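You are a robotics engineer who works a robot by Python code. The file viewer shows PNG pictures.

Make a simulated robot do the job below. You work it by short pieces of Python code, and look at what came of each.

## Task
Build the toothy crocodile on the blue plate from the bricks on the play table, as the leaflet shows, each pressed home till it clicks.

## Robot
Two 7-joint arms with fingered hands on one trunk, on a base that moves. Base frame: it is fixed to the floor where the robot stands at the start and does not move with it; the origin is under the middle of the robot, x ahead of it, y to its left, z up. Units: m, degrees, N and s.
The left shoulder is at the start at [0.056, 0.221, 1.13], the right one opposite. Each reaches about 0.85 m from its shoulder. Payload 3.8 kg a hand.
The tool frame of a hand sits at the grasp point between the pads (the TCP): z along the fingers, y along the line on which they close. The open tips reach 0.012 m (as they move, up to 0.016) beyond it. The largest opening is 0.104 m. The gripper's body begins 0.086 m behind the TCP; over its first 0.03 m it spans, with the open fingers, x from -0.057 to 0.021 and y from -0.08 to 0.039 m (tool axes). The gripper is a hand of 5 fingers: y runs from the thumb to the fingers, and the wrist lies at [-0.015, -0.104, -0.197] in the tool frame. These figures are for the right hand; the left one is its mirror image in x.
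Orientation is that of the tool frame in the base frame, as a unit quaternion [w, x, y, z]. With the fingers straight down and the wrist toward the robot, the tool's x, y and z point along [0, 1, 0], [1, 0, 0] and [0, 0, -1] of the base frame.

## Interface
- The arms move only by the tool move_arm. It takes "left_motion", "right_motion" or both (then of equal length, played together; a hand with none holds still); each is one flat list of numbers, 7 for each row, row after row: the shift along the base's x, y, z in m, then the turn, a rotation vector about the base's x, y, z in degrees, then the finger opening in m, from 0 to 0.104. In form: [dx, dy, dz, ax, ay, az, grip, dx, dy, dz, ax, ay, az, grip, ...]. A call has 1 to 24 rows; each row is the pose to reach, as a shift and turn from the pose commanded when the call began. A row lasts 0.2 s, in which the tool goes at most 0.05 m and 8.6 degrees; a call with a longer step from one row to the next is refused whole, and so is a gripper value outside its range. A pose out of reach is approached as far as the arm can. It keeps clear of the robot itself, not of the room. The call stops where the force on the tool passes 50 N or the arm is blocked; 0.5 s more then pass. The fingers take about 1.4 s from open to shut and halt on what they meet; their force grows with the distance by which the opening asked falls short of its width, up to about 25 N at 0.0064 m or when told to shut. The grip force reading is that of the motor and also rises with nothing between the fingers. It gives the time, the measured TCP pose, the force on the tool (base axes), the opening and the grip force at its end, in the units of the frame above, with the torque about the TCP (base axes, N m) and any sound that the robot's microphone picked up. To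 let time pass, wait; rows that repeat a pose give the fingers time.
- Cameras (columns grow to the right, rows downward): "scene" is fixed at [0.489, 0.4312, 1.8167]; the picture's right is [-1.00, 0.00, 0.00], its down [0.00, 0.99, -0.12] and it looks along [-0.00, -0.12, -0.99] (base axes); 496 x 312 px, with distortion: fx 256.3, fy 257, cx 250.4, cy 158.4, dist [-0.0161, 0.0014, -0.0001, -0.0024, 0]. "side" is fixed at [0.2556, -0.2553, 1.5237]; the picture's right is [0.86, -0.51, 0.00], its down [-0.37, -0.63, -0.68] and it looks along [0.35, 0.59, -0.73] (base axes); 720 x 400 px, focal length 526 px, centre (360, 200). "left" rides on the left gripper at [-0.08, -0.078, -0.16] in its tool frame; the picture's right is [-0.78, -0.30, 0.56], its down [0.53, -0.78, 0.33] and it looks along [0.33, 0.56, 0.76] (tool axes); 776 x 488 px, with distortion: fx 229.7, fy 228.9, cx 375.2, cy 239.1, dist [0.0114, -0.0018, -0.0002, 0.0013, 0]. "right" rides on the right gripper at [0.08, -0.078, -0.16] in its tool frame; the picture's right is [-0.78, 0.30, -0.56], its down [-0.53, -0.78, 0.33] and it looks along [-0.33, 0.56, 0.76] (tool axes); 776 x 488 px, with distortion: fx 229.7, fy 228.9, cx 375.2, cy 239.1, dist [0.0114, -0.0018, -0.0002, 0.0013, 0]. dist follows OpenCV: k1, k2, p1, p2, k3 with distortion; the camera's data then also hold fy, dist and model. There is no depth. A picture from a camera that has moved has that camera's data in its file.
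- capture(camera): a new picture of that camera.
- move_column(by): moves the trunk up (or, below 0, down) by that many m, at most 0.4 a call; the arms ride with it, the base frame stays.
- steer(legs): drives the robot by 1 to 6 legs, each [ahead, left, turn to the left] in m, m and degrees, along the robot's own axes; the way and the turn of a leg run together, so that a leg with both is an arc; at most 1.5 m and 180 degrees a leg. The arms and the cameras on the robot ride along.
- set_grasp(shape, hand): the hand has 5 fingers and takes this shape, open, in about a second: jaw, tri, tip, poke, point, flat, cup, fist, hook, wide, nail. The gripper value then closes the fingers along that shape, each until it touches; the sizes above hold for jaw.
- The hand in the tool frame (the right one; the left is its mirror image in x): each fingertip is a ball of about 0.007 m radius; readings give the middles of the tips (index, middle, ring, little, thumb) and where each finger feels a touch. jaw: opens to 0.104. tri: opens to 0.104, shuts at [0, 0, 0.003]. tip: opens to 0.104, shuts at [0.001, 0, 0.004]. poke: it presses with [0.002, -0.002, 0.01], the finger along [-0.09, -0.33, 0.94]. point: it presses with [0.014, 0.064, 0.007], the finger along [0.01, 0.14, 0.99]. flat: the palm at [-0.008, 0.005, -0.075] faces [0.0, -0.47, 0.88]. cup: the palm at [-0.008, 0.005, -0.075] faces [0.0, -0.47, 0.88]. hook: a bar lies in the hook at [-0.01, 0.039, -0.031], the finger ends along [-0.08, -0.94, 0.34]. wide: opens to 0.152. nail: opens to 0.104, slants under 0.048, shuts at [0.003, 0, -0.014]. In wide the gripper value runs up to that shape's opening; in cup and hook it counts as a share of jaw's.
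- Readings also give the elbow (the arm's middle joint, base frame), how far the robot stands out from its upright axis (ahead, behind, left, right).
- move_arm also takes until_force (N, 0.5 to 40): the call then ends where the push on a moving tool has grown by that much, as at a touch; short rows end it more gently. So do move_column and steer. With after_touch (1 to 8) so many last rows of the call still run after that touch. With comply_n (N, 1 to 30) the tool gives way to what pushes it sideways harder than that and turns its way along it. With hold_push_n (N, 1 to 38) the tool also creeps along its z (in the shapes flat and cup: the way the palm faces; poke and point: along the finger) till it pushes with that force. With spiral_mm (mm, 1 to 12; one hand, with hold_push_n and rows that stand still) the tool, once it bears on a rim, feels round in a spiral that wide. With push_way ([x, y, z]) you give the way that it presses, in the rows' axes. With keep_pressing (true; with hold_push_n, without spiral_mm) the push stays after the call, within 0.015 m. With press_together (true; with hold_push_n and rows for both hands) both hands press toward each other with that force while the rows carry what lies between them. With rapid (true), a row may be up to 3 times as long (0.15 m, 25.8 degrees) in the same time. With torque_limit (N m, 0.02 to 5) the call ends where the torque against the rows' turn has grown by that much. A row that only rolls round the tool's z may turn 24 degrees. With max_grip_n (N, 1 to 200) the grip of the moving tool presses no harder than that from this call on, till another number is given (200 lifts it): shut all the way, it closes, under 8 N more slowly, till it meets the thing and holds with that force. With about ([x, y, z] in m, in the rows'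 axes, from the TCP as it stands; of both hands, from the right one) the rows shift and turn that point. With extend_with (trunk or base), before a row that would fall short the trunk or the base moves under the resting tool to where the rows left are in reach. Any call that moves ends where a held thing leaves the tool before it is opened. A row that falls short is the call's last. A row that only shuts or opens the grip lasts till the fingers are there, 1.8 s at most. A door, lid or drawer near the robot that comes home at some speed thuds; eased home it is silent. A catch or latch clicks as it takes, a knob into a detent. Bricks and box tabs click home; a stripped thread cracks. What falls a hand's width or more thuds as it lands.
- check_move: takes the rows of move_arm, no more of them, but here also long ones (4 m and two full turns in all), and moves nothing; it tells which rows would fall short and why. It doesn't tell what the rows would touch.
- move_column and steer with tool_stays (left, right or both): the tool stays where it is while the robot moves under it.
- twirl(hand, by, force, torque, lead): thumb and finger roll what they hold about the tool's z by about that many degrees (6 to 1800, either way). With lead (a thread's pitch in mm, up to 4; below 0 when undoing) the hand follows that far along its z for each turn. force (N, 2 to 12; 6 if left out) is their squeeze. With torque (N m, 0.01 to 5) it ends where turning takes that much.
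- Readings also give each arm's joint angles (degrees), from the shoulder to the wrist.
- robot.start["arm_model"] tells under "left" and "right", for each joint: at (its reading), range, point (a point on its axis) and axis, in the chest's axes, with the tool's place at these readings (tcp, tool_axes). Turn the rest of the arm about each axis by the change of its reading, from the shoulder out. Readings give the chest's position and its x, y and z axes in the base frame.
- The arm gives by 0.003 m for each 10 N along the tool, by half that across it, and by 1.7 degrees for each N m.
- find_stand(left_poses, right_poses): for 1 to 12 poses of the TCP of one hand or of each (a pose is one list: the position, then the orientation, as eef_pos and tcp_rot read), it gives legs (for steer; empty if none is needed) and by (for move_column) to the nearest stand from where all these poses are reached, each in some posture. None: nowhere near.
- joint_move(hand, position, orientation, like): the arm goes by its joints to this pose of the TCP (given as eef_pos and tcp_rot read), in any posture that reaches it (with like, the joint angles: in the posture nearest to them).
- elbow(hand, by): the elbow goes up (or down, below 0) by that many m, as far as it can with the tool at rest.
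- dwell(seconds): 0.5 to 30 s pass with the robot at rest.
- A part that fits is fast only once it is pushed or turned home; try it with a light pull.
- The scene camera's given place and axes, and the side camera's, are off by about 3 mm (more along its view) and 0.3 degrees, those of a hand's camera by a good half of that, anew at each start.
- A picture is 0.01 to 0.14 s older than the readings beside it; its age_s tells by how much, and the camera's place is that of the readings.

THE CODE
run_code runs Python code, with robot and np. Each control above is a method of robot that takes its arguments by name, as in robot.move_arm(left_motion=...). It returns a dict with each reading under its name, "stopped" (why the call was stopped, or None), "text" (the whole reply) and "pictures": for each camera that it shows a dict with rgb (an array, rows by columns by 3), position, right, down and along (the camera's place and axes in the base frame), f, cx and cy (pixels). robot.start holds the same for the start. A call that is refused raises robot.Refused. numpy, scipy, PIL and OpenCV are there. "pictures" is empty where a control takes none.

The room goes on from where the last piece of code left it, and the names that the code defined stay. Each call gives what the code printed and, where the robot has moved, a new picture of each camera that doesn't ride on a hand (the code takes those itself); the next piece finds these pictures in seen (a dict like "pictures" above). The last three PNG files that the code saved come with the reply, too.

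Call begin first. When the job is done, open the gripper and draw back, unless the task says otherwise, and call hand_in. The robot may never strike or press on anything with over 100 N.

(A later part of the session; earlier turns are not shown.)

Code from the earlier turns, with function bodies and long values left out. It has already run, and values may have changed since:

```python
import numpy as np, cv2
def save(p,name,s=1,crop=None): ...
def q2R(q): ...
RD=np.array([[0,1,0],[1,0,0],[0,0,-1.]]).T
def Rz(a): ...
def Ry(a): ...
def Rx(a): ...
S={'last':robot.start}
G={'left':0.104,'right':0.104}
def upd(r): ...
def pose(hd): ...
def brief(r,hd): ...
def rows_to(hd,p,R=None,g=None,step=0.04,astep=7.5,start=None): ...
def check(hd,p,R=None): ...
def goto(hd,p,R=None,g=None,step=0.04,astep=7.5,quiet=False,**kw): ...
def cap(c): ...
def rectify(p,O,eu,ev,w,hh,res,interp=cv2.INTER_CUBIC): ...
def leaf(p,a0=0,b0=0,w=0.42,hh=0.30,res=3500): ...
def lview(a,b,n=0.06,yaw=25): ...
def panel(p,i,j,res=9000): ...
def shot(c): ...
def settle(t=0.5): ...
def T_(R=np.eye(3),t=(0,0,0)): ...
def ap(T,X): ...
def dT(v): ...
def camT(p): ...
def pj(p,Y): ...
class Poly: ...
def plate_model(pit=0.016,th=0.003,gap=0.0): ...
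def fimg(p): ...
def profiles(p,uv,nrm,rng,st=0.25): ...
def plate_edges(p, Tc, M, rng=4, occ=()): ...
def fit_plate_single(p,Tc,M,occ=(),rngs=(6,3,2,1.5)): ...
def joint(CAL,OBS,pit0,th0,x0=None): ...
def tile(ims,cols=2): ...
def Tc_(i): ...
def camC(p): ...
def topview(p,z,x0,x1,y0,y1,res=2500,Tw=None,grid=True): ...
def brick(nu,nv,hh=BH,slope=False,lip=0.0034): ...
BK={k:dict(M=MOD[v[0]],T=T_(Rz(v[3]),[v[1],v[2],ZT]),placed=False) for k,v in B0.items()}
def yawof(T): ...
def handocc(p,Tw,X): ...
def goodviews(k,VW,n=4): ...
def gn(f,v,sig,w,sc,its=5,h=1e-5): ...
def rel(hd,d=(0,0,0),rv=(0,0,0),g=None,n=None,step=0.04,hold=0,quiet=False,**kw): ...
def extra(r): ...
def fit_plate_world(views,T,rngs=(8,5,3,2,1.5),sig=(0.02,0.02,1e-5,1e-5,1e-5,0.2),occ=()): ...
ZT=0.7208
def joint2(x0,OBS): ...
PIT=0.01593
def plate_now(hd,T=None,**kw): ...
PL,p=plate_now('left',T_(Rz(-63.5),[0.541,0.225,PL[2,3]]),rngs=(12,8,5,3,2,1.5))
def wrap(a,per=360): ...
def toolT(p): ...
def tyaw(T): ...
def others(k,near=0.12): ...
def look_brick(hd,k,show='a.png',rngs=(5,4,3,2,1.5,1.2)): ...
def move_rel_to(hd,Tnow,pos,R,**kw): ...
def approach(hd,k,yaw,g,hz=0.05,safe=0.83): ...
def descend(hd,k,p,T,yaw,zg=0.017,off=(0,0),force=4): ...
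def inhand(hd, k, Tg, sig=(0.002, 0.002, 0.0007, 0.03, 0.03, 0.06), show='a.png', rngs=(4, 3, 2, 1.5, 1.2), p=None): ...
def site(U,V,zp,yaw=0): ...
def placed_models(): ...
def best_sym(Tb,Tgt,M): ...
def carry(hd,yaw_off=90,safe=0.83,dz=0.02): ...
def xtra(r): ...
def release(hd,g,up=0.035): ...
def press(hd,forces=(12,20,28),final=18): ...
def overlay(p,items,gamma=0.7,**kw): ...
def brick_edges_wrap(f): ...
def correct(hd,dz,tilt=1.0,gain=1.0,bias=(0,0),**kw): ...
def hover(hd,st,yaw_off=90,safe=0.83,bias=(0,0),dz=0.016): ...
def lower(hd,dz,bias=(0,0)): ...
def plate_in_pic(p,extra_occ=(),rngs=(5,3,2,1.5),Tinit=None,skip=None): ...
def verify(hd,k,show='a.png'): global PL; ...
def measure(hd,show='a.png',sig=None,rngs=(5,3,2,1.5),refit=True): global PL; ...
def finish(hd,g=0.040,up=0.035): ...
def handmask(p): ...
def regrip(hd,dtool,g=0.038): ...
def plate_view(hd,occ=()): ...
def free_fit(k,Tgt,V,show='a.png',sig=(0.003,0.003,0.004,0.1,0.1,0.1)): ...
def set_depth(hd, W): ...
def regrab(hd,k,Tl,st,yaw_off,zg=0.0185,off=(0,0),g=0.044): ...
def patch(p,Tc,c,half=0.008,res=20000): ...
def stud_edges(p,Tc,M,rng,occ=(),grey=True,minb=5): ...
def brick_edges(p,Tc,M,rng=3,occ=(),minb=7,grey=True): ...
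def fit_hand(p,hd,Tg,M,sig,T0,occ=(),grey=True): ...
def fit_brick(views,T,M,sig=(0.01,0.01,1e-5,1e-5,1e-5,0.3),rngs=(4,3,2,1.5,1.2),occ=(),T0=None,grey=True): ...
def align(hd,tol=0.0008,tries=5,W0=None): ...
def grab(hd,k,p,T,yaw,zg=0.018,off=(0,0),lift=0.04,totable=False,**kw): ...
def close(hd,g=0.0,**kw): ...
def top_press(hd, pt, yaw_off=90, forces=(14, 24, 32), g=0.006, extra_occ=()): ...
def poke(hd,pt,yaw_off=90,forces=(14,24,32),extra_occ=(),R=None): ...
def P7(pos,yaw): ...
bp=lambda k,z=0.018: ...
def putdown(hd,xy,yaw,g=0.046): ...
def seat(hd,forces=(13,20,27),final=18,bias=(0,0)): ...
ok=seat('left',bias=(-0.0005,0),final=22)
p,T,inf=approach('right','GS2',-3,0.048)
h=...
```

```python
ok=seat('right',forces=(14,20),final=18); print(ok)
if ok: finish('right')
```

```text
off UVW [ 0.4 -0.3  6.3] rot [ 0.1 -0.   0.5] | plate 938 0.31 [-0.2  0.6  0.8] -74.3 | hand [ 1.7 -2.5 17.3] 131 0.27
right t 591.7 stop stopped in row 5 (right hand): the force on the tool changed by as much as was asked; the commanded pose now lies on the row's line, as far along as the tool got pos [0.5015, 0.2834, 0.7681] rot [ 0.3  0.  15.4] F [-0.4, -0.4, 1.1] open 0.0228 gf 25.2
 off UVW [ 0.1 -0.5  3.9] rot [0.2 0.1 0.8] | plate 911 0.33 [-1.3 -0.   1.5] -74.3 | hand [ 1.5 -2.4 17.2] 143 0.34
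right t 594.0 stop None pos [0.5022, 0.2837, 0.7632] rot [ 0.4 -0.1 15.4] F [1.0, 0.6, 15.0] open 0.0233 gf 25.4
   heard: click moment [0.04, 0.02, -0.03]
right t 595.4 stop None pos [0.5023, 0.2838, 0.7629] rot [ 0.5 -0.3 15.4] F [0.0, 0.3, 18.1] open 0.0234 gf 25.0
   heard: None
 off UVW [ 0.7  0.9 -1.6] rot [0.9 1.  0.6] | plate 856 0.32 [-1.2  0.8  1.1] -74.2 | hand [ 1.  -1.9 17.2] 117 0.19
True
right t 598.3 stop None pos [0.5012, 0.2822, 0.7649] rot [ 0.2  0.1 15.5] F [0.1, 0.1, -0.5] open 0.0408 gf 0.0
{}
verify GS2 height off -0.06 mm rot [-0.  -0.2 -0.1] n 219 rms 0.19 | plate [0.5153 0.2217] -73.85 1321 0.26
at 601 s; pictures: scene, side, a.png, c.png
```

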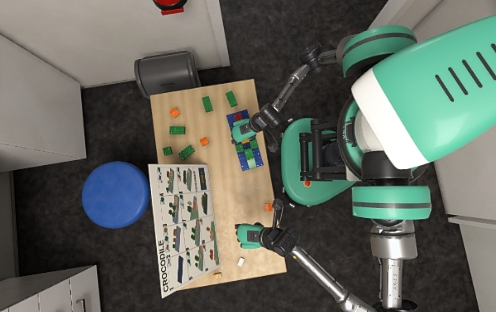

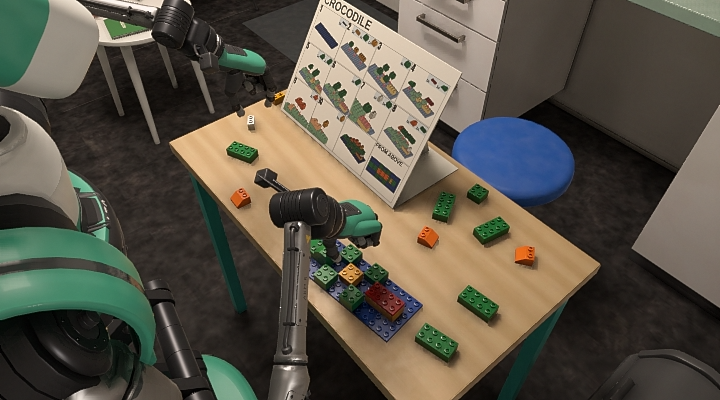

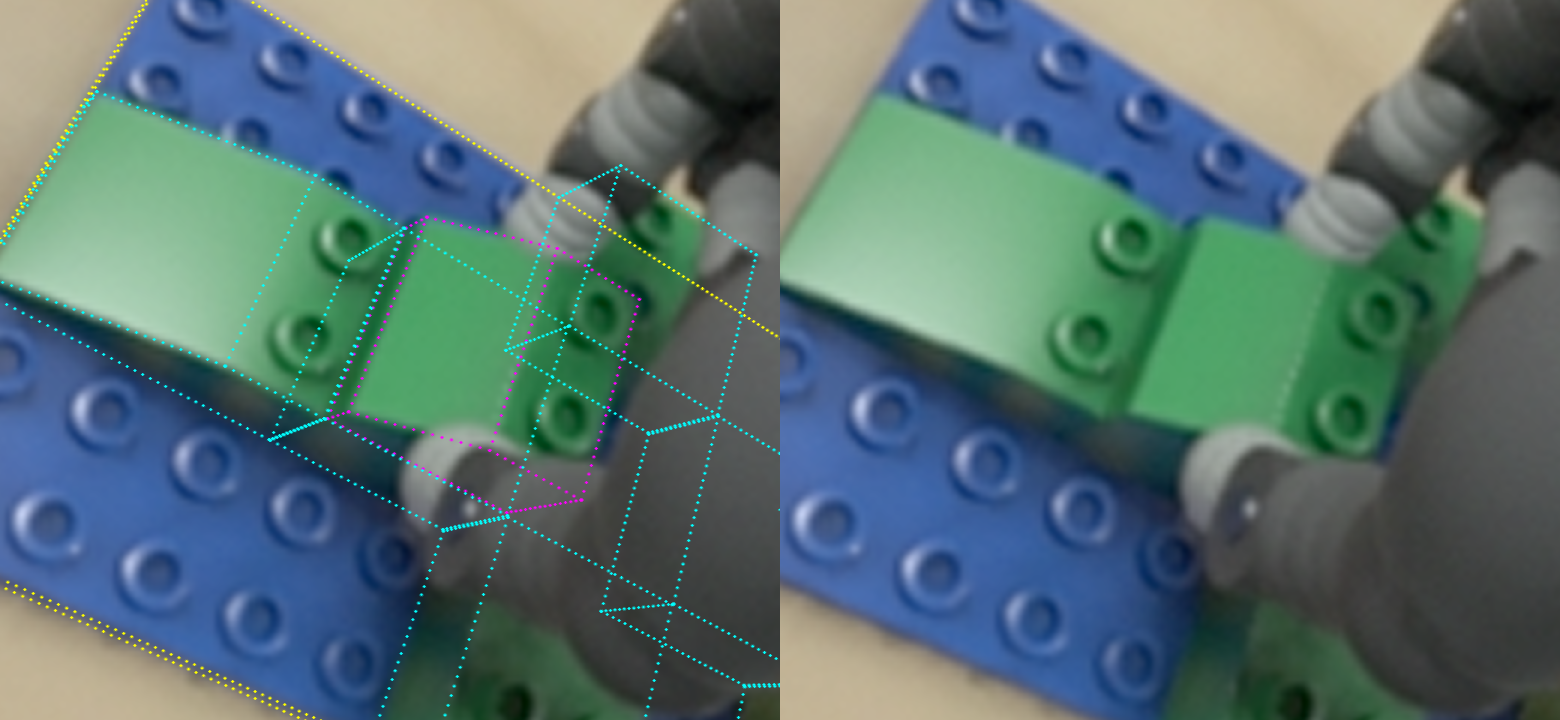

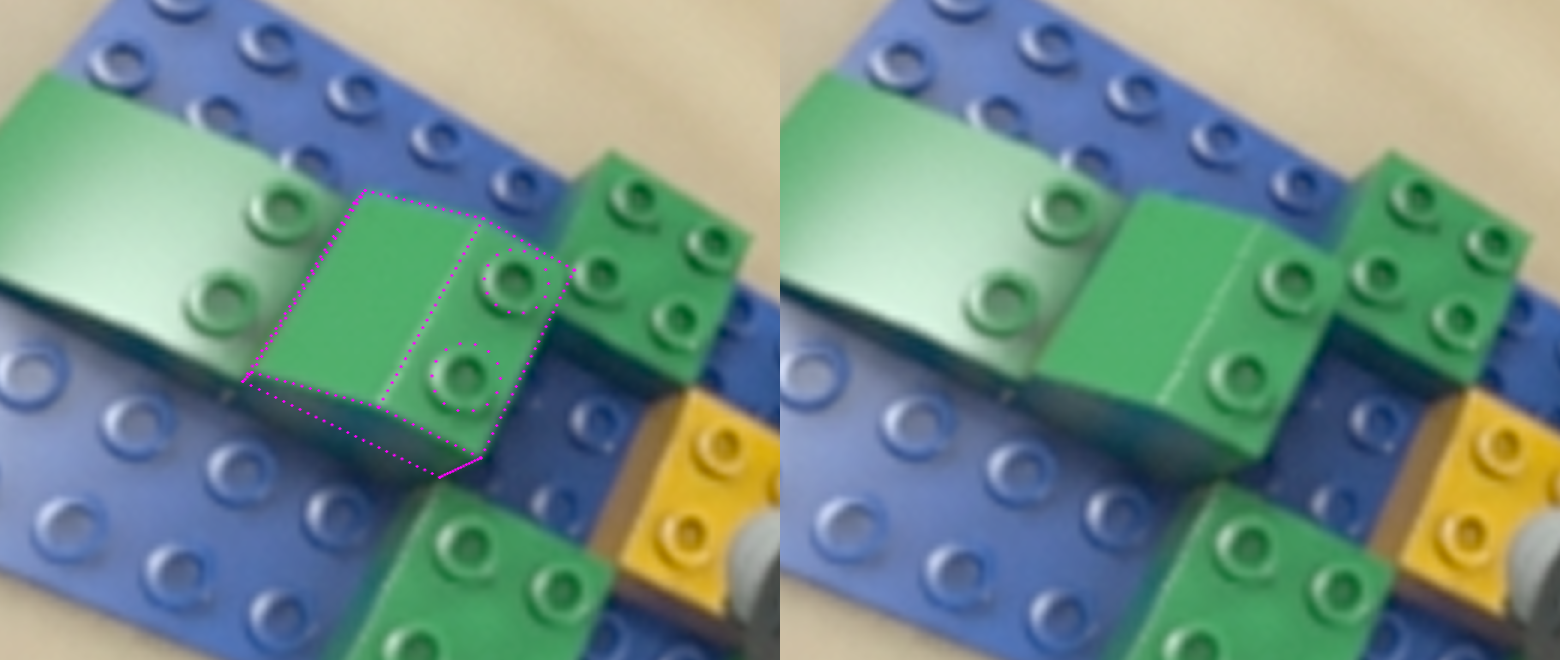

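```python
rel('right',(0,0,0.04),quiet=True); goto('right',[0.60,0.10,0.87],Rz(10)@RD)
r=upd(robot.set_grasp(shape='tri',hand='right')); G['right']=0.104
r=upd(robot.move_column(by=-0.12,tool_stays='both')); print(r['text'])
for pos,yaw in((bp('G24c'),-1),(bp('G24b'),38),(bp('O2'),44),(bp('G22e'),15),(ap(PL,[0,0,0.037]),16)):
    print(yaw,check('right',pos,Rz(yaw)@RD).split('\n')[0][:250])
```

```text
right t 603.2 stop None pos [0.5972, 0.0946, 0.8717] rot [ 0.   0.2 10.1] F [0.4, 0.0, 0.7] open 0.0408 gf 0.1
clock: 606.5
left_eef_pos: [0.4982, 0.5607, 0.9004]
left_tcp_rot: [-0.003, 0.705, 0.709, 0.0]
left_contact_force: [-0.1, -0.5, 0.4]
left_moment: [0.02, -0.01, -0.04]
left_opening: 0.0394
left_grasp_force: 0.1
left_shape: tip
left_fingertips: [[-0.0004, 0.0267, 0.0044], [0.0082, -0.0045, -0.0472], [0.0246, -0.0074, -0.0555], [0.0362, -0.0082, -0.0617], [-0.0008, -0.0276, 0.0026]]
left_joint angles: [87.5, 103.3, -44.3, 142.0, 86.6, -73.4, 44.6]
left_elbow: [0.1389, 0.7699, 1.0285]
right_eef_pos: [0.5967, 0.094, 0.8727]
right_tcp_rot: [0.002, 0.642, 0.766, 0.001]
right_contact_force: [0.2, -0.2, 0.5]
right_moment: [0.01, -0.01, 0.03]
right_opening: 0.1027
right_grasp_force: 0.0
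right_shape: tri
right_fingertips: [[0.0079, 0.0535, 0.0041], [-0.0088, 0.059, 0.0048], [-0.0255, -0.0076, -0.0545], [-0.036, -0.0084, -0.0614], [0.0002, -0.0588, 0.0018]]
right_joint angles: [61.5, 32.7, -18.9, 127.1, 41.7, -111.8, 30.9]
right_elbow: [0.3654, -0.1107, 0.8199]
trunk travel left (down, up): [-0.089, 0.367]
robot x, y, heading: [0.0687, 0.2607, -0.1]
stands out: [0.605, 0.384, 0.583, 0.444]
chest position: [0.139, 0.2622, 1.003]
chest axes: [[0.9405, 0.0001, -0.3397], [-0.0001, 1.0, 0.0], [0.3397, 0.0, 0.9405]]
-1 every row is in reach
38 every row is in reach
44 every row is in reach
15 every row is in reach
16 every row is in reach
at 606 s; pictures: scene, side
```

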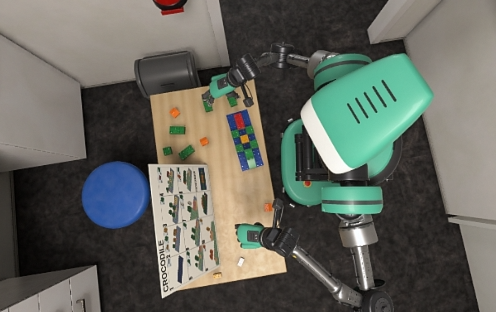

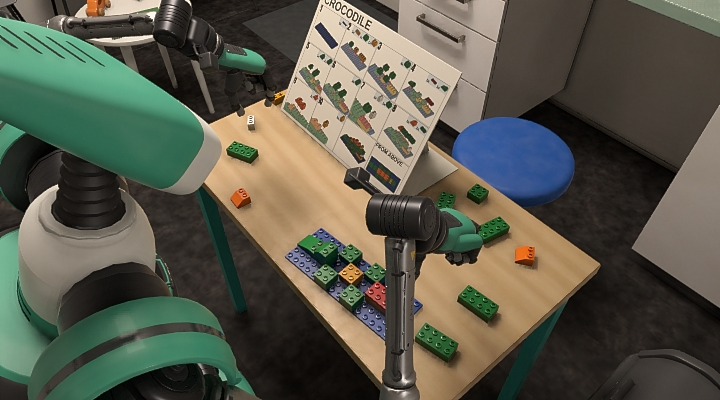

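```python
r=upd(robot.elbow(hand='right',by=0.12)); print(r['right_elbow'],r['right_joint angles'])
c=BK['G24c']['T'][:3,3]
r=goto('right',[c[0],c[1],0.85],Rz(-1)@RD,g=0.082); print(r['right_elbow'],r['right_joint angles'])
r=goto('right',[c[0],c[1],0.80],Rz(-1)@RD); print(r['right_elbow'],r['right_joint angles'])
if r['right_elbow'][2]>0.85:
    r=goto('right',[c[0],c[1],ZT+0.05]); settle(); print(r['right_elbow']); p,T,inf=look_brick('right','G24c')
```

```text
[0.3413, -0.1965, 0.9364] [87.0, 58.7, -49.6, 127.0, 63.3, -89.8, 48.3]
right t 609.4 stop None pos [0.81, 0.1772, 0.8479] rot [ 0.1  0.1 -0.8] F [0.6, 0.6, 0.4] open 0.0824 gf 0.0
[0.4563, -0.0331, 0.949] [99.7, 19.6, -62.1, 68.8, 46.1, -81.2, 42.3]
right t 610.3 stop None pos [0.8092, 0.1813, 0.8015] rot [-0.1 -0.1 -1.3] F [-0.6, -0.3, 0.2] open 0.0823 gf 0.0
[0.4544, -0.0364, 0.9256] [95.0, 20.1, -63.3, 70.2, 42.9, -77.8, 44.8]
right t 611.0 stop None pos [0.8071, 0.1809, 0.771] rot [-0.1 -0.1 -1.3] F [0.6, -0.7, 0.6] open 0.0823 gf 0.2
[0.4485, -0.0346, 0.9132]
G24c seen [0.8063 0.1802] -1.3 shift mm [-1.7  0.6] n 348 rms 0.33 score 170
at 612 s; pictures: scene, side, a.png
```

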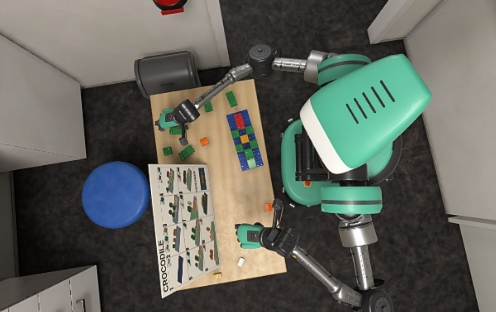

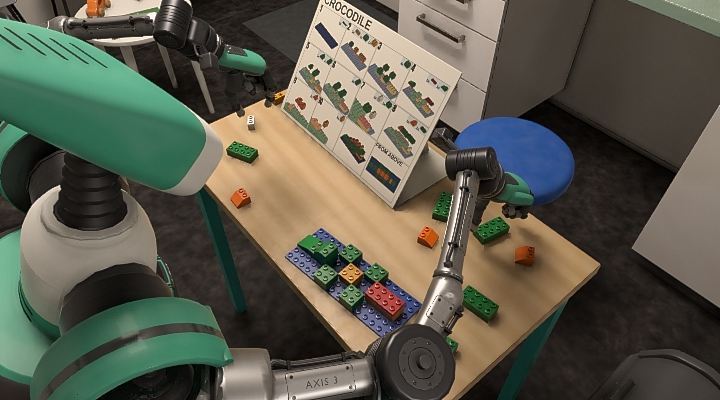

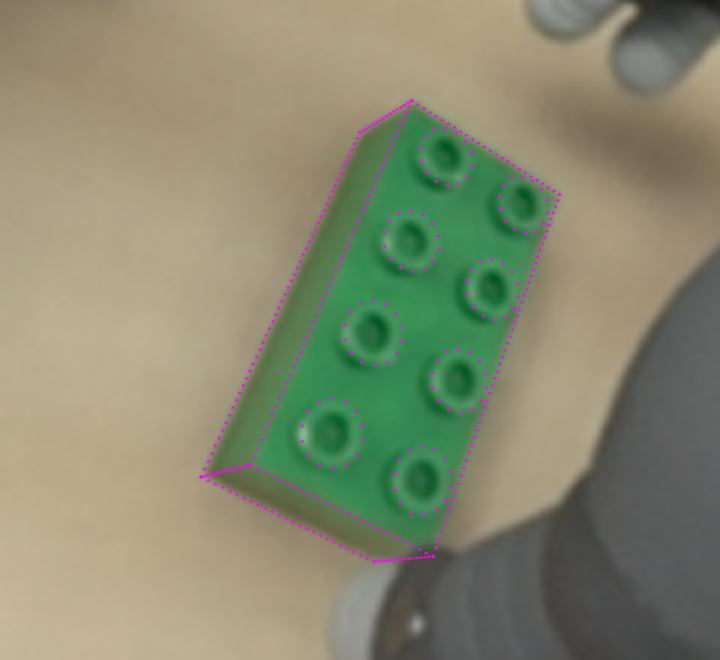

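```python
_brief=brief
def brief(r,hd):
    print(hd,'t',r.get('clock'),'stop',(r['stopped'] or '')[:60],'pos',r[hd+'_eef_pos'],'yaw %.1f'%tyaw(q2R(r[hd+'_tcp_rot'])),'F',r[hd+'_contact_force'],'open',r[hd+'_opening'],'gf',r[hd+'_grasp_force'],'elbow z',r[hd+'_elbow'][2])
h=grab('right','G24c',p,T,-1,zg=0.018)
if h and S['last']['right_grasp_force']>15: h=hover('right',site(0,0,3,90),dz=0.016)
```

```text
right t 613.8 stop  pos [0.8051, 0.1825, 0.7411] yaw -1.3 F [0.6, 0.3, -0.7] open 0.0823 gf 0.0 elbow z 0.9024
G24c seen [0.8075 0.1809] -1.5 shift mm [1.2 0.7] n 325 rms 0.41 score 139
   grip error [-0.2  2.3  1.1]
G24c seen [0.807  0.1818] -1.5 shift mm [0.6 1.6] n 310 rms 0.39 score 136
   grip error [-0.4  1.  -0.7]
right t 617.5 stop  pos [0.8069, 0.1815, 0.7399] yaw -1.3 F [0.1, 0.7, -0.2] open 0.0534 gf 25.4 elbow z 0.9027
tips [[0.0078, 0.0336, 0.004], [-0.0086, 0.0344, 0.0037], [-0.0001, -0.0387, 0.0026]] touch [[0.0089, 0.0307, 0.0036], [-0.0094, 0.0299, 0.0044], None, None, [-0.0003, -0.034, 0.0027]]
right t 618.9 stop  pos [0.8073, 0.1811, 0.7794] yaw -1.3 F [-0.4, 0.6, 0.4] open 0.0534 gf 25.0 elbow z 0.9143
in hand [-0.8 -4.2 17.4] tilt [0.3 1.7] yaw -0.4 n 267 rms 0.32 sd [0.25 0.19 0.19] [0.5 0.5 0.3]
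right t 623.3 stop  pos [0.5217, 0.2255, 0.7997] yaw 16.8 F [0.7, 0.5, 0.1] open 0.0523 gf 25.2 elbow z 0.8973
 off UVW [-1.8  2.5 35.4] rot [-0.1 -1.3 -0.1] | plate 1260 0.27 [1.6 0.7 1.6] -73.8 | hand [-0.  -4.4 17.5] 271 0.22
 off UVW [ 1.1 -0.3 16.7] rot [-0.1 -0.4  0.7] | plate 1110 0.26 [-0.4 -0.2  1.5] -73.8 | hand [-0.5 -4.4 17.5] 274 0.19
at 625 s; pictures: scene, side, b.png, a.png
```

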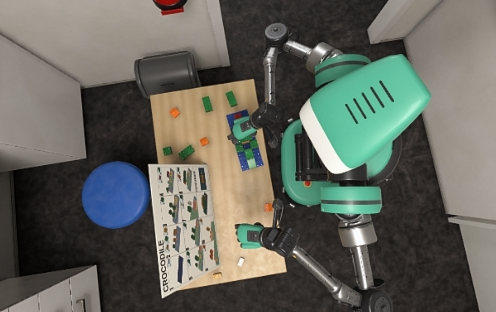

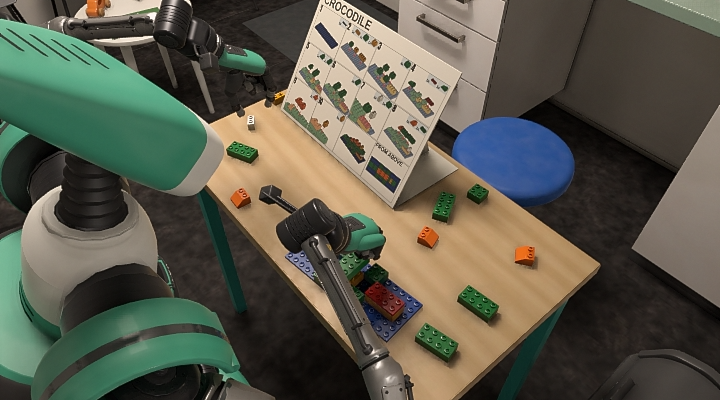

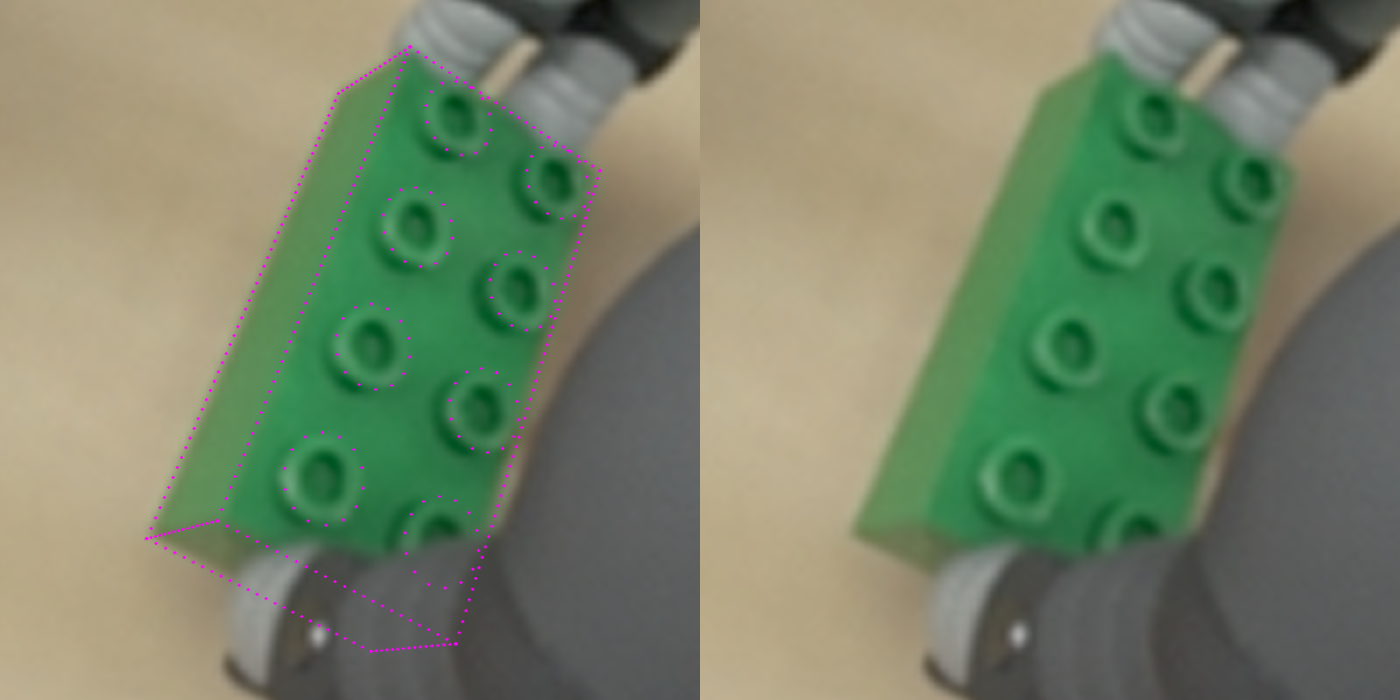

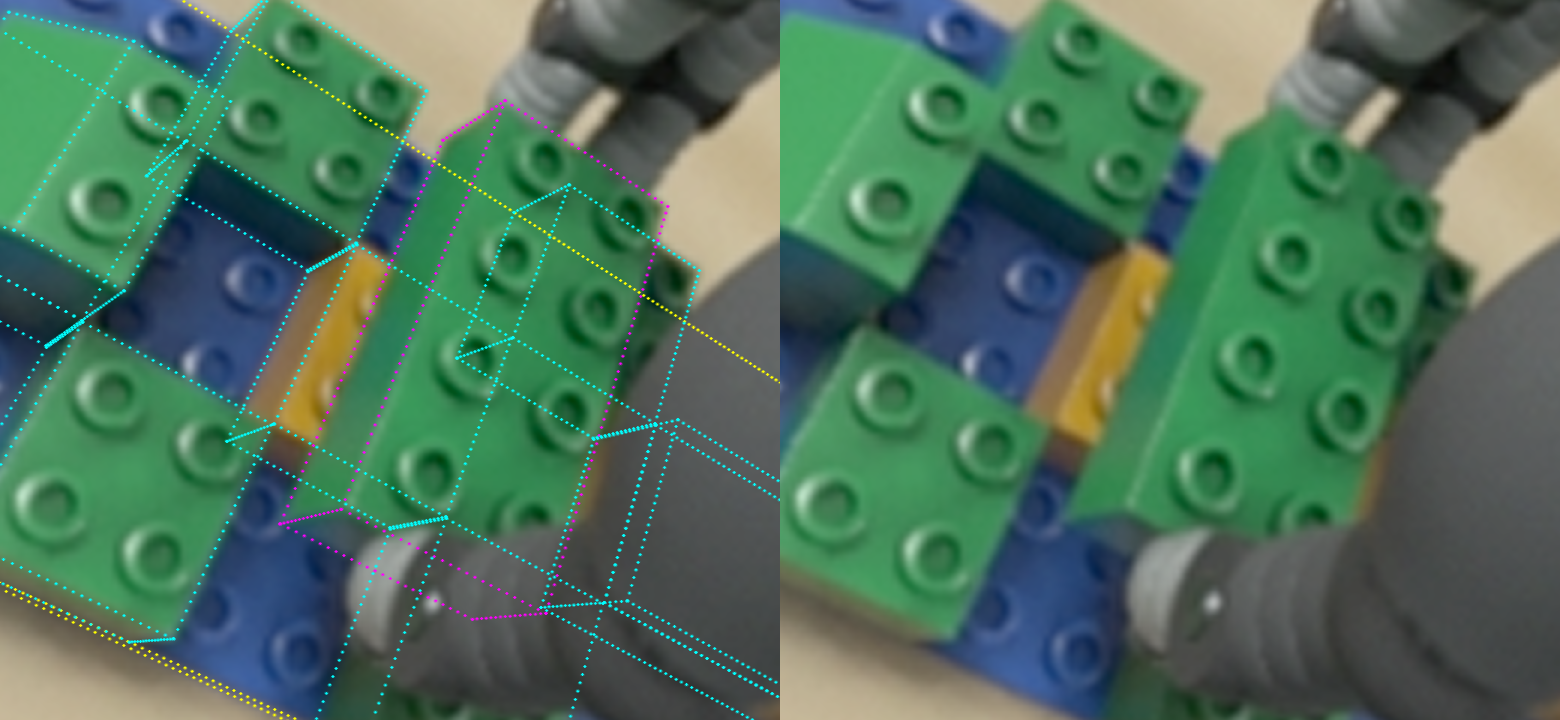

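```python
import inspect
ok=seat('right',forces=(13,20,27),final=18); print(ok)
```

```text
off UVW [-0.2  1.2  7.6] rot [-0.3 -0.4 -0.2] | plate 1116 0.27 [-0.5 -0.6  0.2] -73.9 | hand [-0.6 -4.4 17.5] 259 0.20
 off UVW [0.8 1.2 7.2] rot [-0.2 -0.4 -0.2] | plate 1131 0.25 [0.4 0.4 0.4] -73.9 | hand [-0.6 -4.4 17.5] 261 0.17
right t 629.1 stop stopped in row 6 (right hand): the force on the tool changed pos [0.5207, 0.2242, 0.7684] yaw 16.0 F [0.6, -0.4, 1.8] open 0.0523 gf 25.0 elbow z 0.8791
 off UVW [ 0.5 -0.2  3.3] rot [-0.2 -1.  -0.4] | plate 1026 0.26 [1.8 0.4 0.4] -73.8 | hand [-0.7 -4.4 17.5] 260 0.17
right t 631.4 stop  pos [0.5211, 0.2251, 0.7636] yaw 16.4 F [0.1, -0.7, 12.1] open 0.0524 gf 25.2 elbow z 0.8805
   heard: click moment [-0.04, 0.06, -0.01]
right t 632.8 stop  pos [0.5206, 0.2239, 0.763] yaw 16.3 F [-0.6, -1.6, 17.7] open 0.0523 gf 24.9 elbow z 0.8797
   heard: None
 off UVW [ 0.8  0.8 -1.2] rot [ 1.1 -1.   0.2] | plate 1116 0.28 [ 0.2 -0.2  0.5] -73.8 | hand [-1.4 -4.2 17.2] 220 0.19
True
at 633 s; pictures: scene, side, a.png
```

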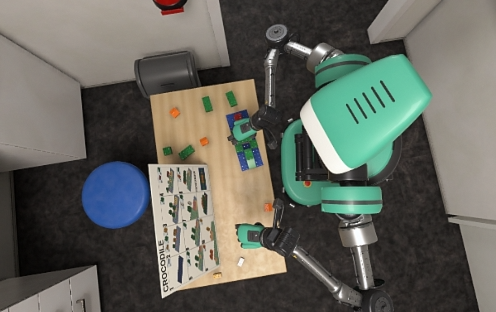

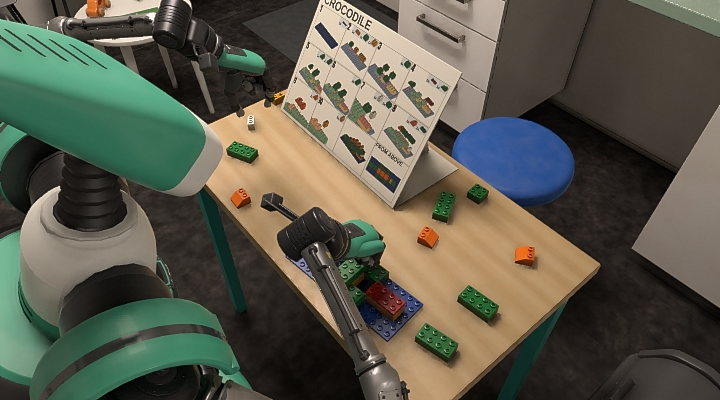

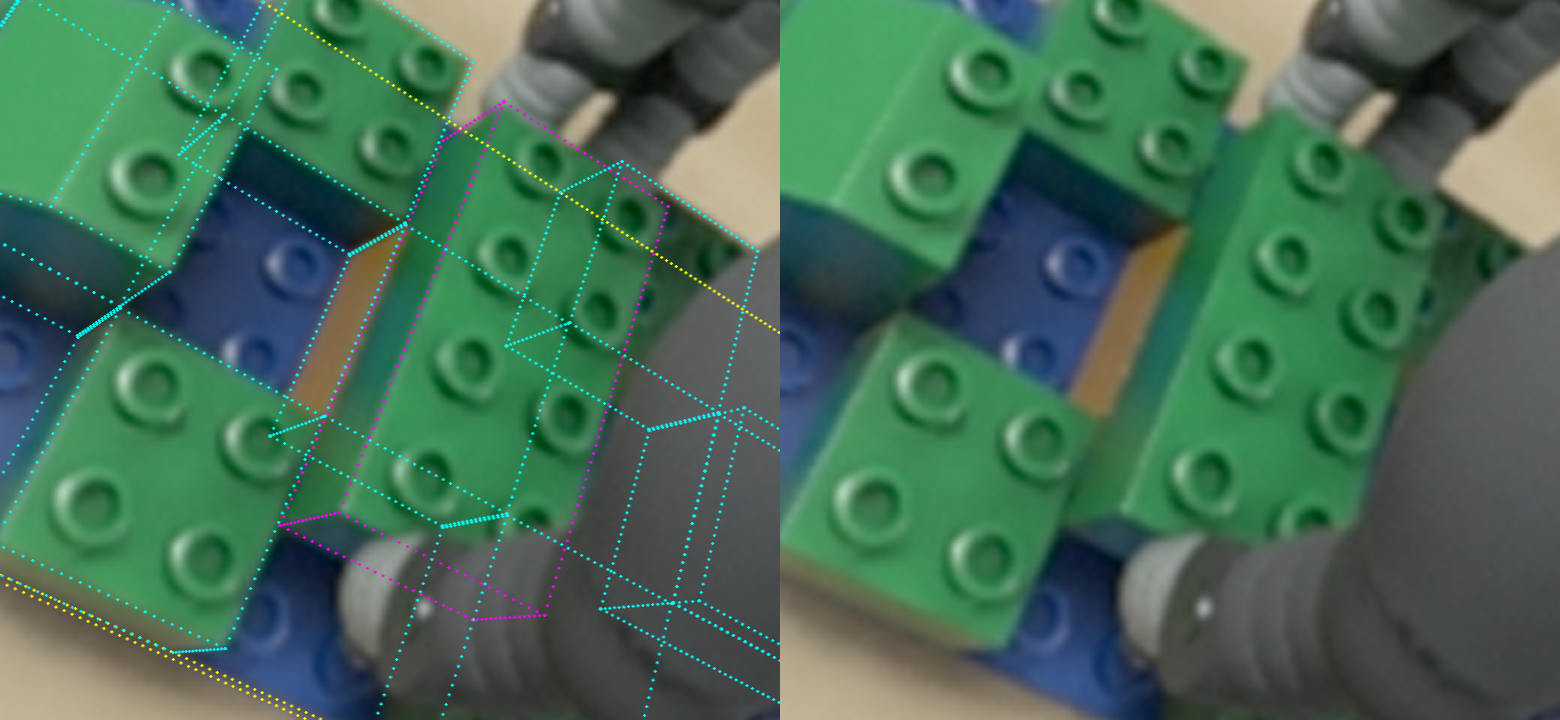

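```python
print(S['last']['right_fingertips'],S['last'].get('right_touch'))
p=finish('right',g=0.074)
print(S['last']['right_fingertips'])
```

```text
[[0.0087, 0.0331, 0.0038], [-0.0088, 0.0328, 0.0027], [-0.0251, -0.0045, -0.0646], [-0.0368, -0.0047, -0.0705], [0.0001, -0.0393, 0.0031]] [[0.0092, 0.029, 0.0036], [-0.009, 0.0293, 0.0026], None, None, [0.0006, -0.035, 0.0032]]
right t 635.6 stop  pos [0.5198, 0.2244, 0.7638] yaw 16.4 F [0.8, 0.2, 0.0] open 0.0749 gf 0.1 elbow z 0.876
{}
verify G24c height off -0.32 mm rot [-0.  -0.1 -0.1] n 354 rms 0.27 | plate [0.518  0.2218] -73.65 1541 0.29
[[0.009, 0.0437, 0.0036], [-0.0092, 0.0433, 0.0042], [-0.0249, -0.0068, -0.0543], [-0.0361, -0.0075, -0.0615], [0.0006, -0.0446, 0.0029]]
at 638 s; pictures: scene, side, c.png
```

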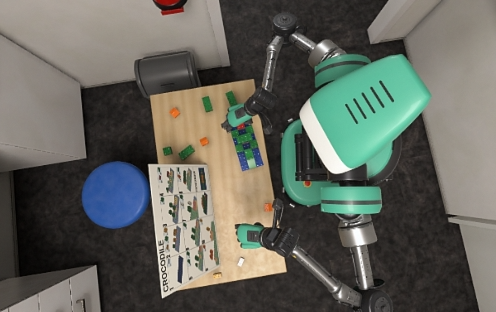

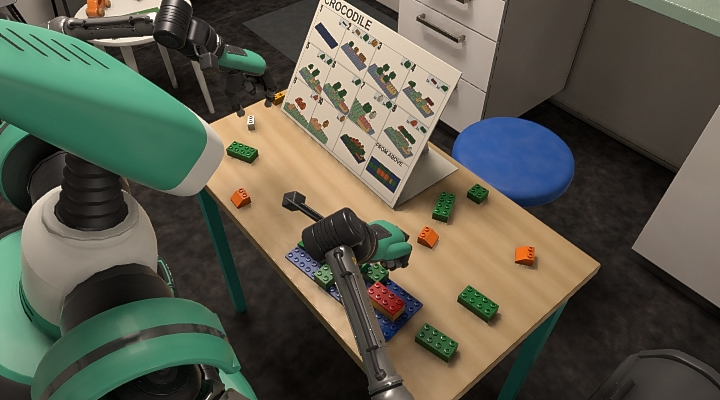

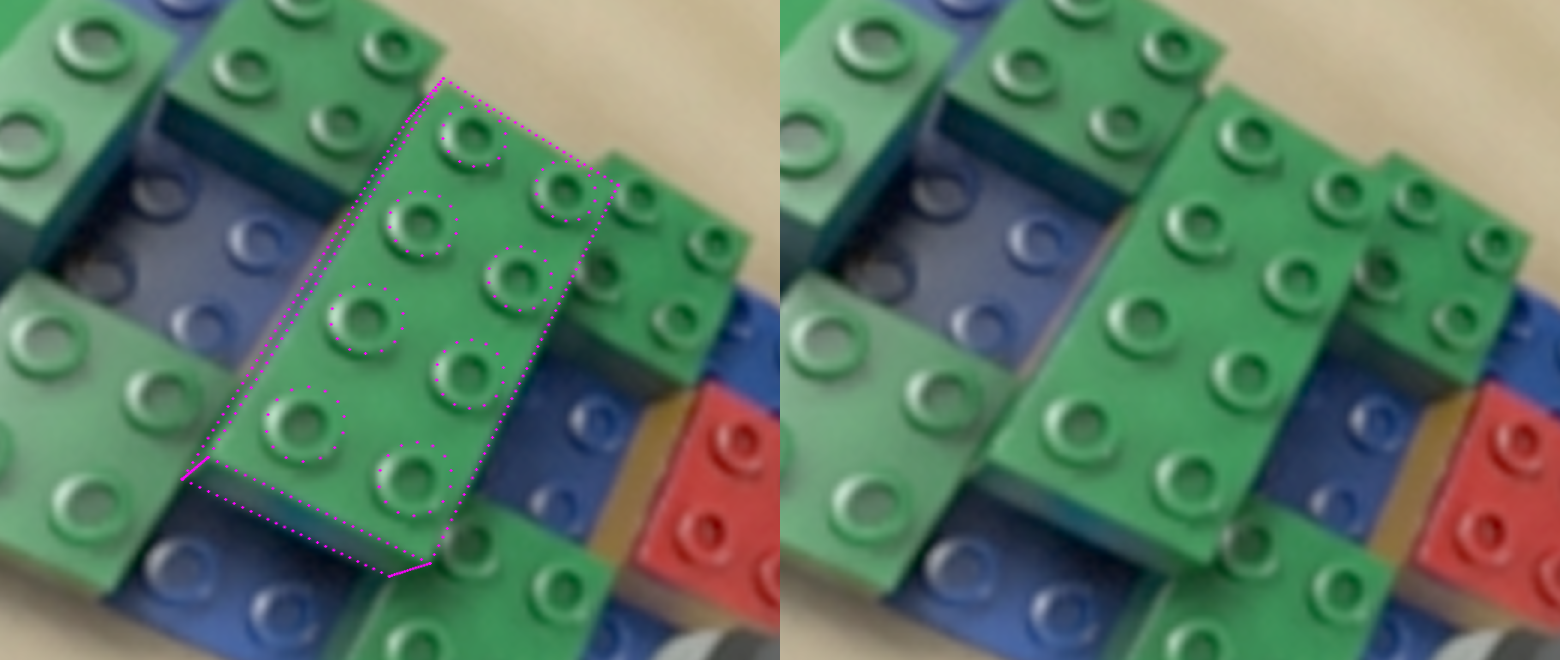

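```python
print(BK['G24b']['T'][:3,3],yawof(BK['G24b']['T']))
res=approach('right','G24b',38,0.082)
if res: 
    p,T,inf=res; print(T[:3,3],yawof(T),inf['n'],inf['rms']); print(S['last'].get('right_elbow'))
```

```text
[0.76611642 0.27663724 0.72079858] 38.10644066750036
right t 641.5 stop  pos [0.7639, 0.2788, 0.7722] yaw 38.0 F [-0.2, 0.0, 0.2] open 0.0823 gf 0.1 elbow z 0.9077
G24b seen [0.7649 0.2777] 37.7 shift mm [-1.2  1.1] n 343 rms 0.24 score 166
[0.7649144  0.27769421 0.72079855] 37.65694057034442 343 0.23611934313371483
[0.4527, -0.0179, 0.9077]
at 642 s; pictures: scene, side, a.png
```

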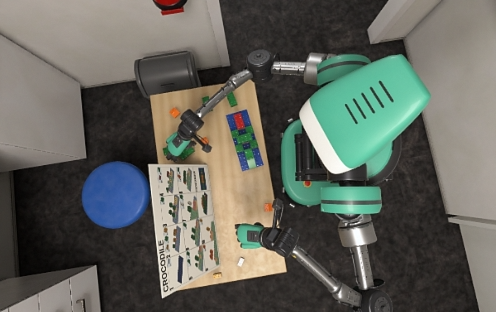

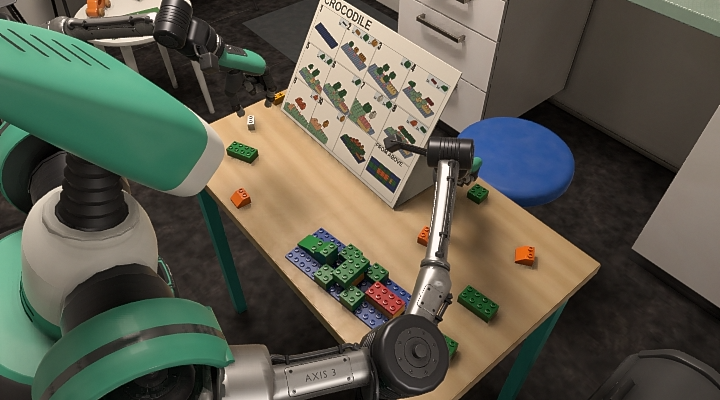

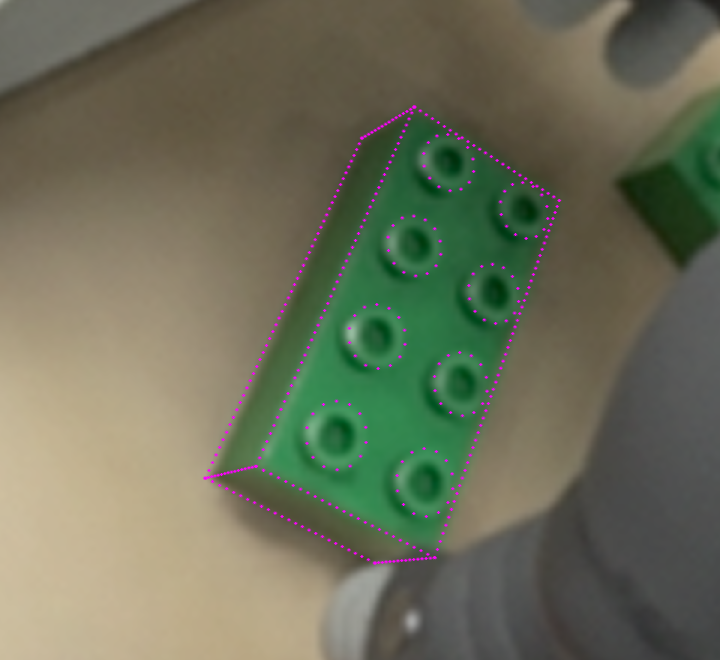

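```python
save(p,'c.png',2)
h=grab('right','G24b',p,T,38,zg=0.019,off=(-0.0012,0.002))
print(h['Tg'][:3,3] if h else None)
```

```text
right t 644.2 stop  pos [0.768, 0.2743, 0.7396] yaw 37.6 F [0.6, 0.3, 0.2] open 0.0823 gf 0.0 elbow z 0.8953
G24b seen [0.7652 0.2761] 37.9 shift mm [ 0.3 -1.6] n 330 rms 0.31 score 142
   grip error [ 2.9  0.8 -1.3]
G24b seen [0.7647 0.2764] 37.8 shift mm [-0.2 -1.3] n 321 rms 0.31 score 138
   grip error [ 0.9  0.  -1.1]
right t 647.8 stop  pos [0.7659, 0.277, 0.7399] yaw 37.6 F [-0.3, 0.2, 0.5] open 0.0529 gf 25.2 elbow z 0.8956
tips [[0.009, 0.0362, 0.0044], [-0.0076, 0.0365, 0.0035], [-0.0001, -0.0352, 0.0027]] touch [[0.0089, 0.0325, 0.0042], [-0.0075, 0.0321, 0.004], None, None, [-0.0002, -0.0322, 0.0027]]
right t 649.2 stop  pos [0.7676, 0.2782, 0.7805] yaw 37.6 F [0.1, 0.1, -1.1] open 0.052 gf 25.1 elbow z 0.9079
in hand [ 1.6 -1.7 18. ] tilt [-0.2  1.9] yaw -0.3 n 283 rms 0.24 sd [0.25 0.23 0.19] [0.5 0.5 0.3]
[ 0.00163212 -0.0016932   0.01797936]
at 650 s; pictures: scene, side, c.png, b.png
```

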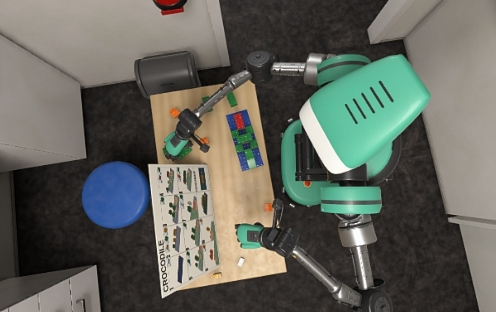

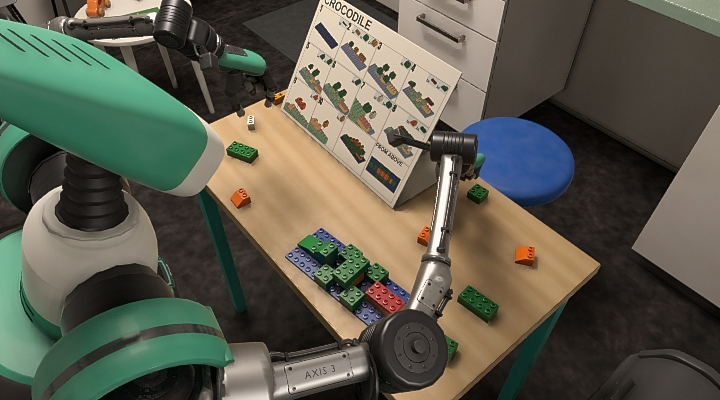

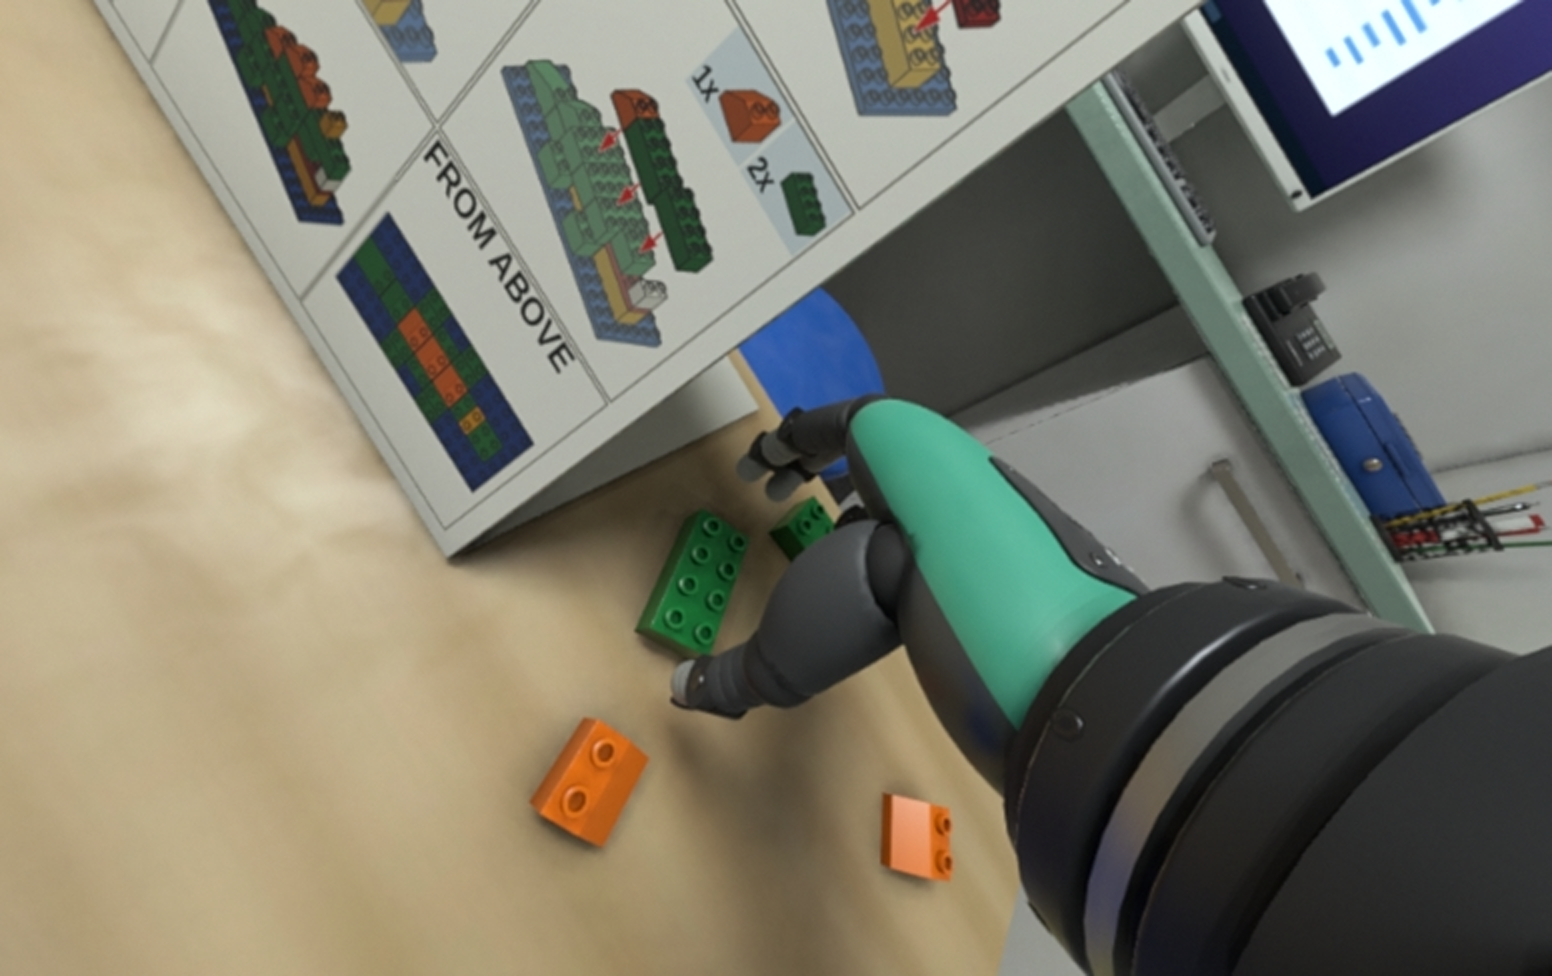

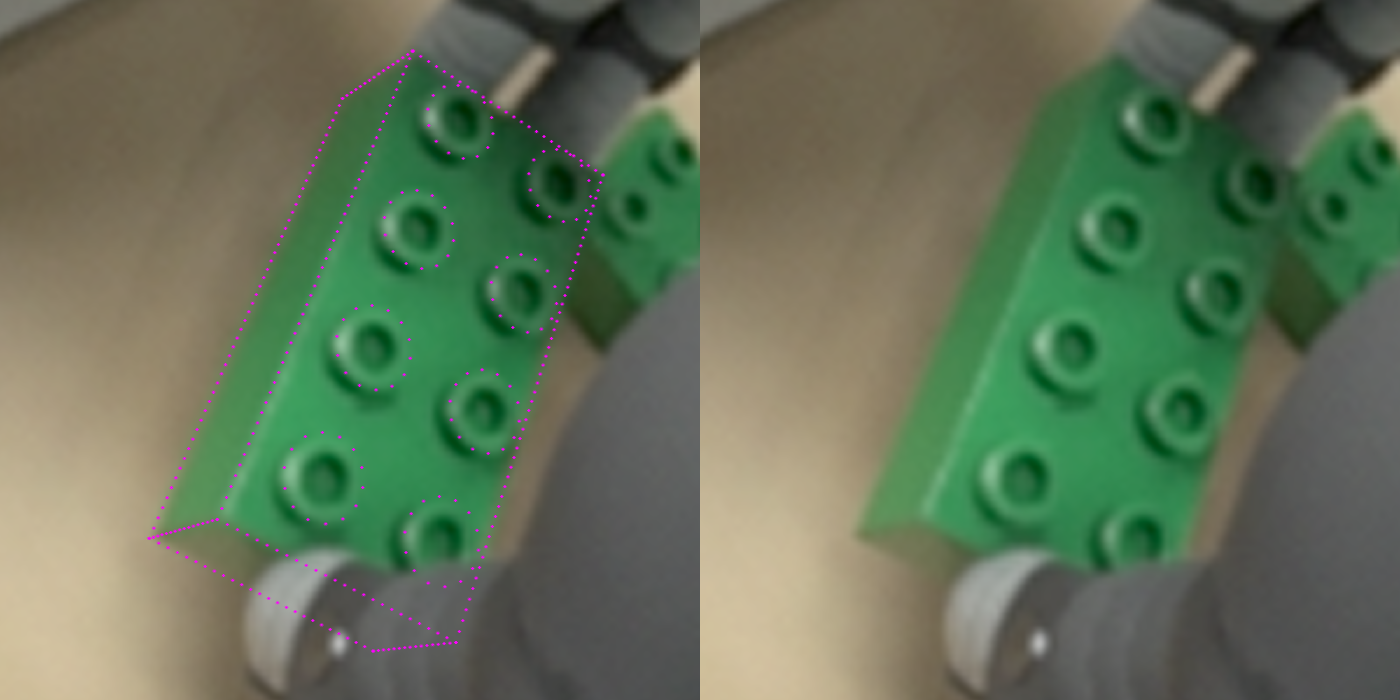

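```python
rel('right',(-0.01,-0.03,0.02),quiet=True)
h=hover('right',site(2,0,3,90),bias=(0.002,0),dz=0.028)
if h: h=lower('right',0.0125,bias=(0.002,0))
```

```text
right t 653.4 stop  pos [0.5288, 0.1898, 0.8018] yaw 16.8 F [0.6, -0.4, -0.2] open 0.0518 gf 25.6 elbow z 0.9007
 off UVW [ 1.   1.8 37. ] rot [ 0.2 -2.  -0.1] | plate 1485 0.27 [-0.2  0.4  0.6] -73.7 | hand [ 1.7 -1.7 18. ] 283 0.21
 off UVW [ 2.1 -0.3 27.3] rot [ 0.  -0.5  0. ] | plate 1465 0.30 [-0.8 -1.3 -0.5] -73.7 | hand [ 1.6 -1.7 18. ] 289 0.17
 off UVW [ 1.5 -0.7 13.5] rot [ 0.1 -0.5  0.2] | plate 1433 0.27 [-0.5  1.2  0.7] -73.6 | hand [ 1.6 -1.7 18. ] 236 0.19
at 657 s; pictures: scene, side, a.png
```

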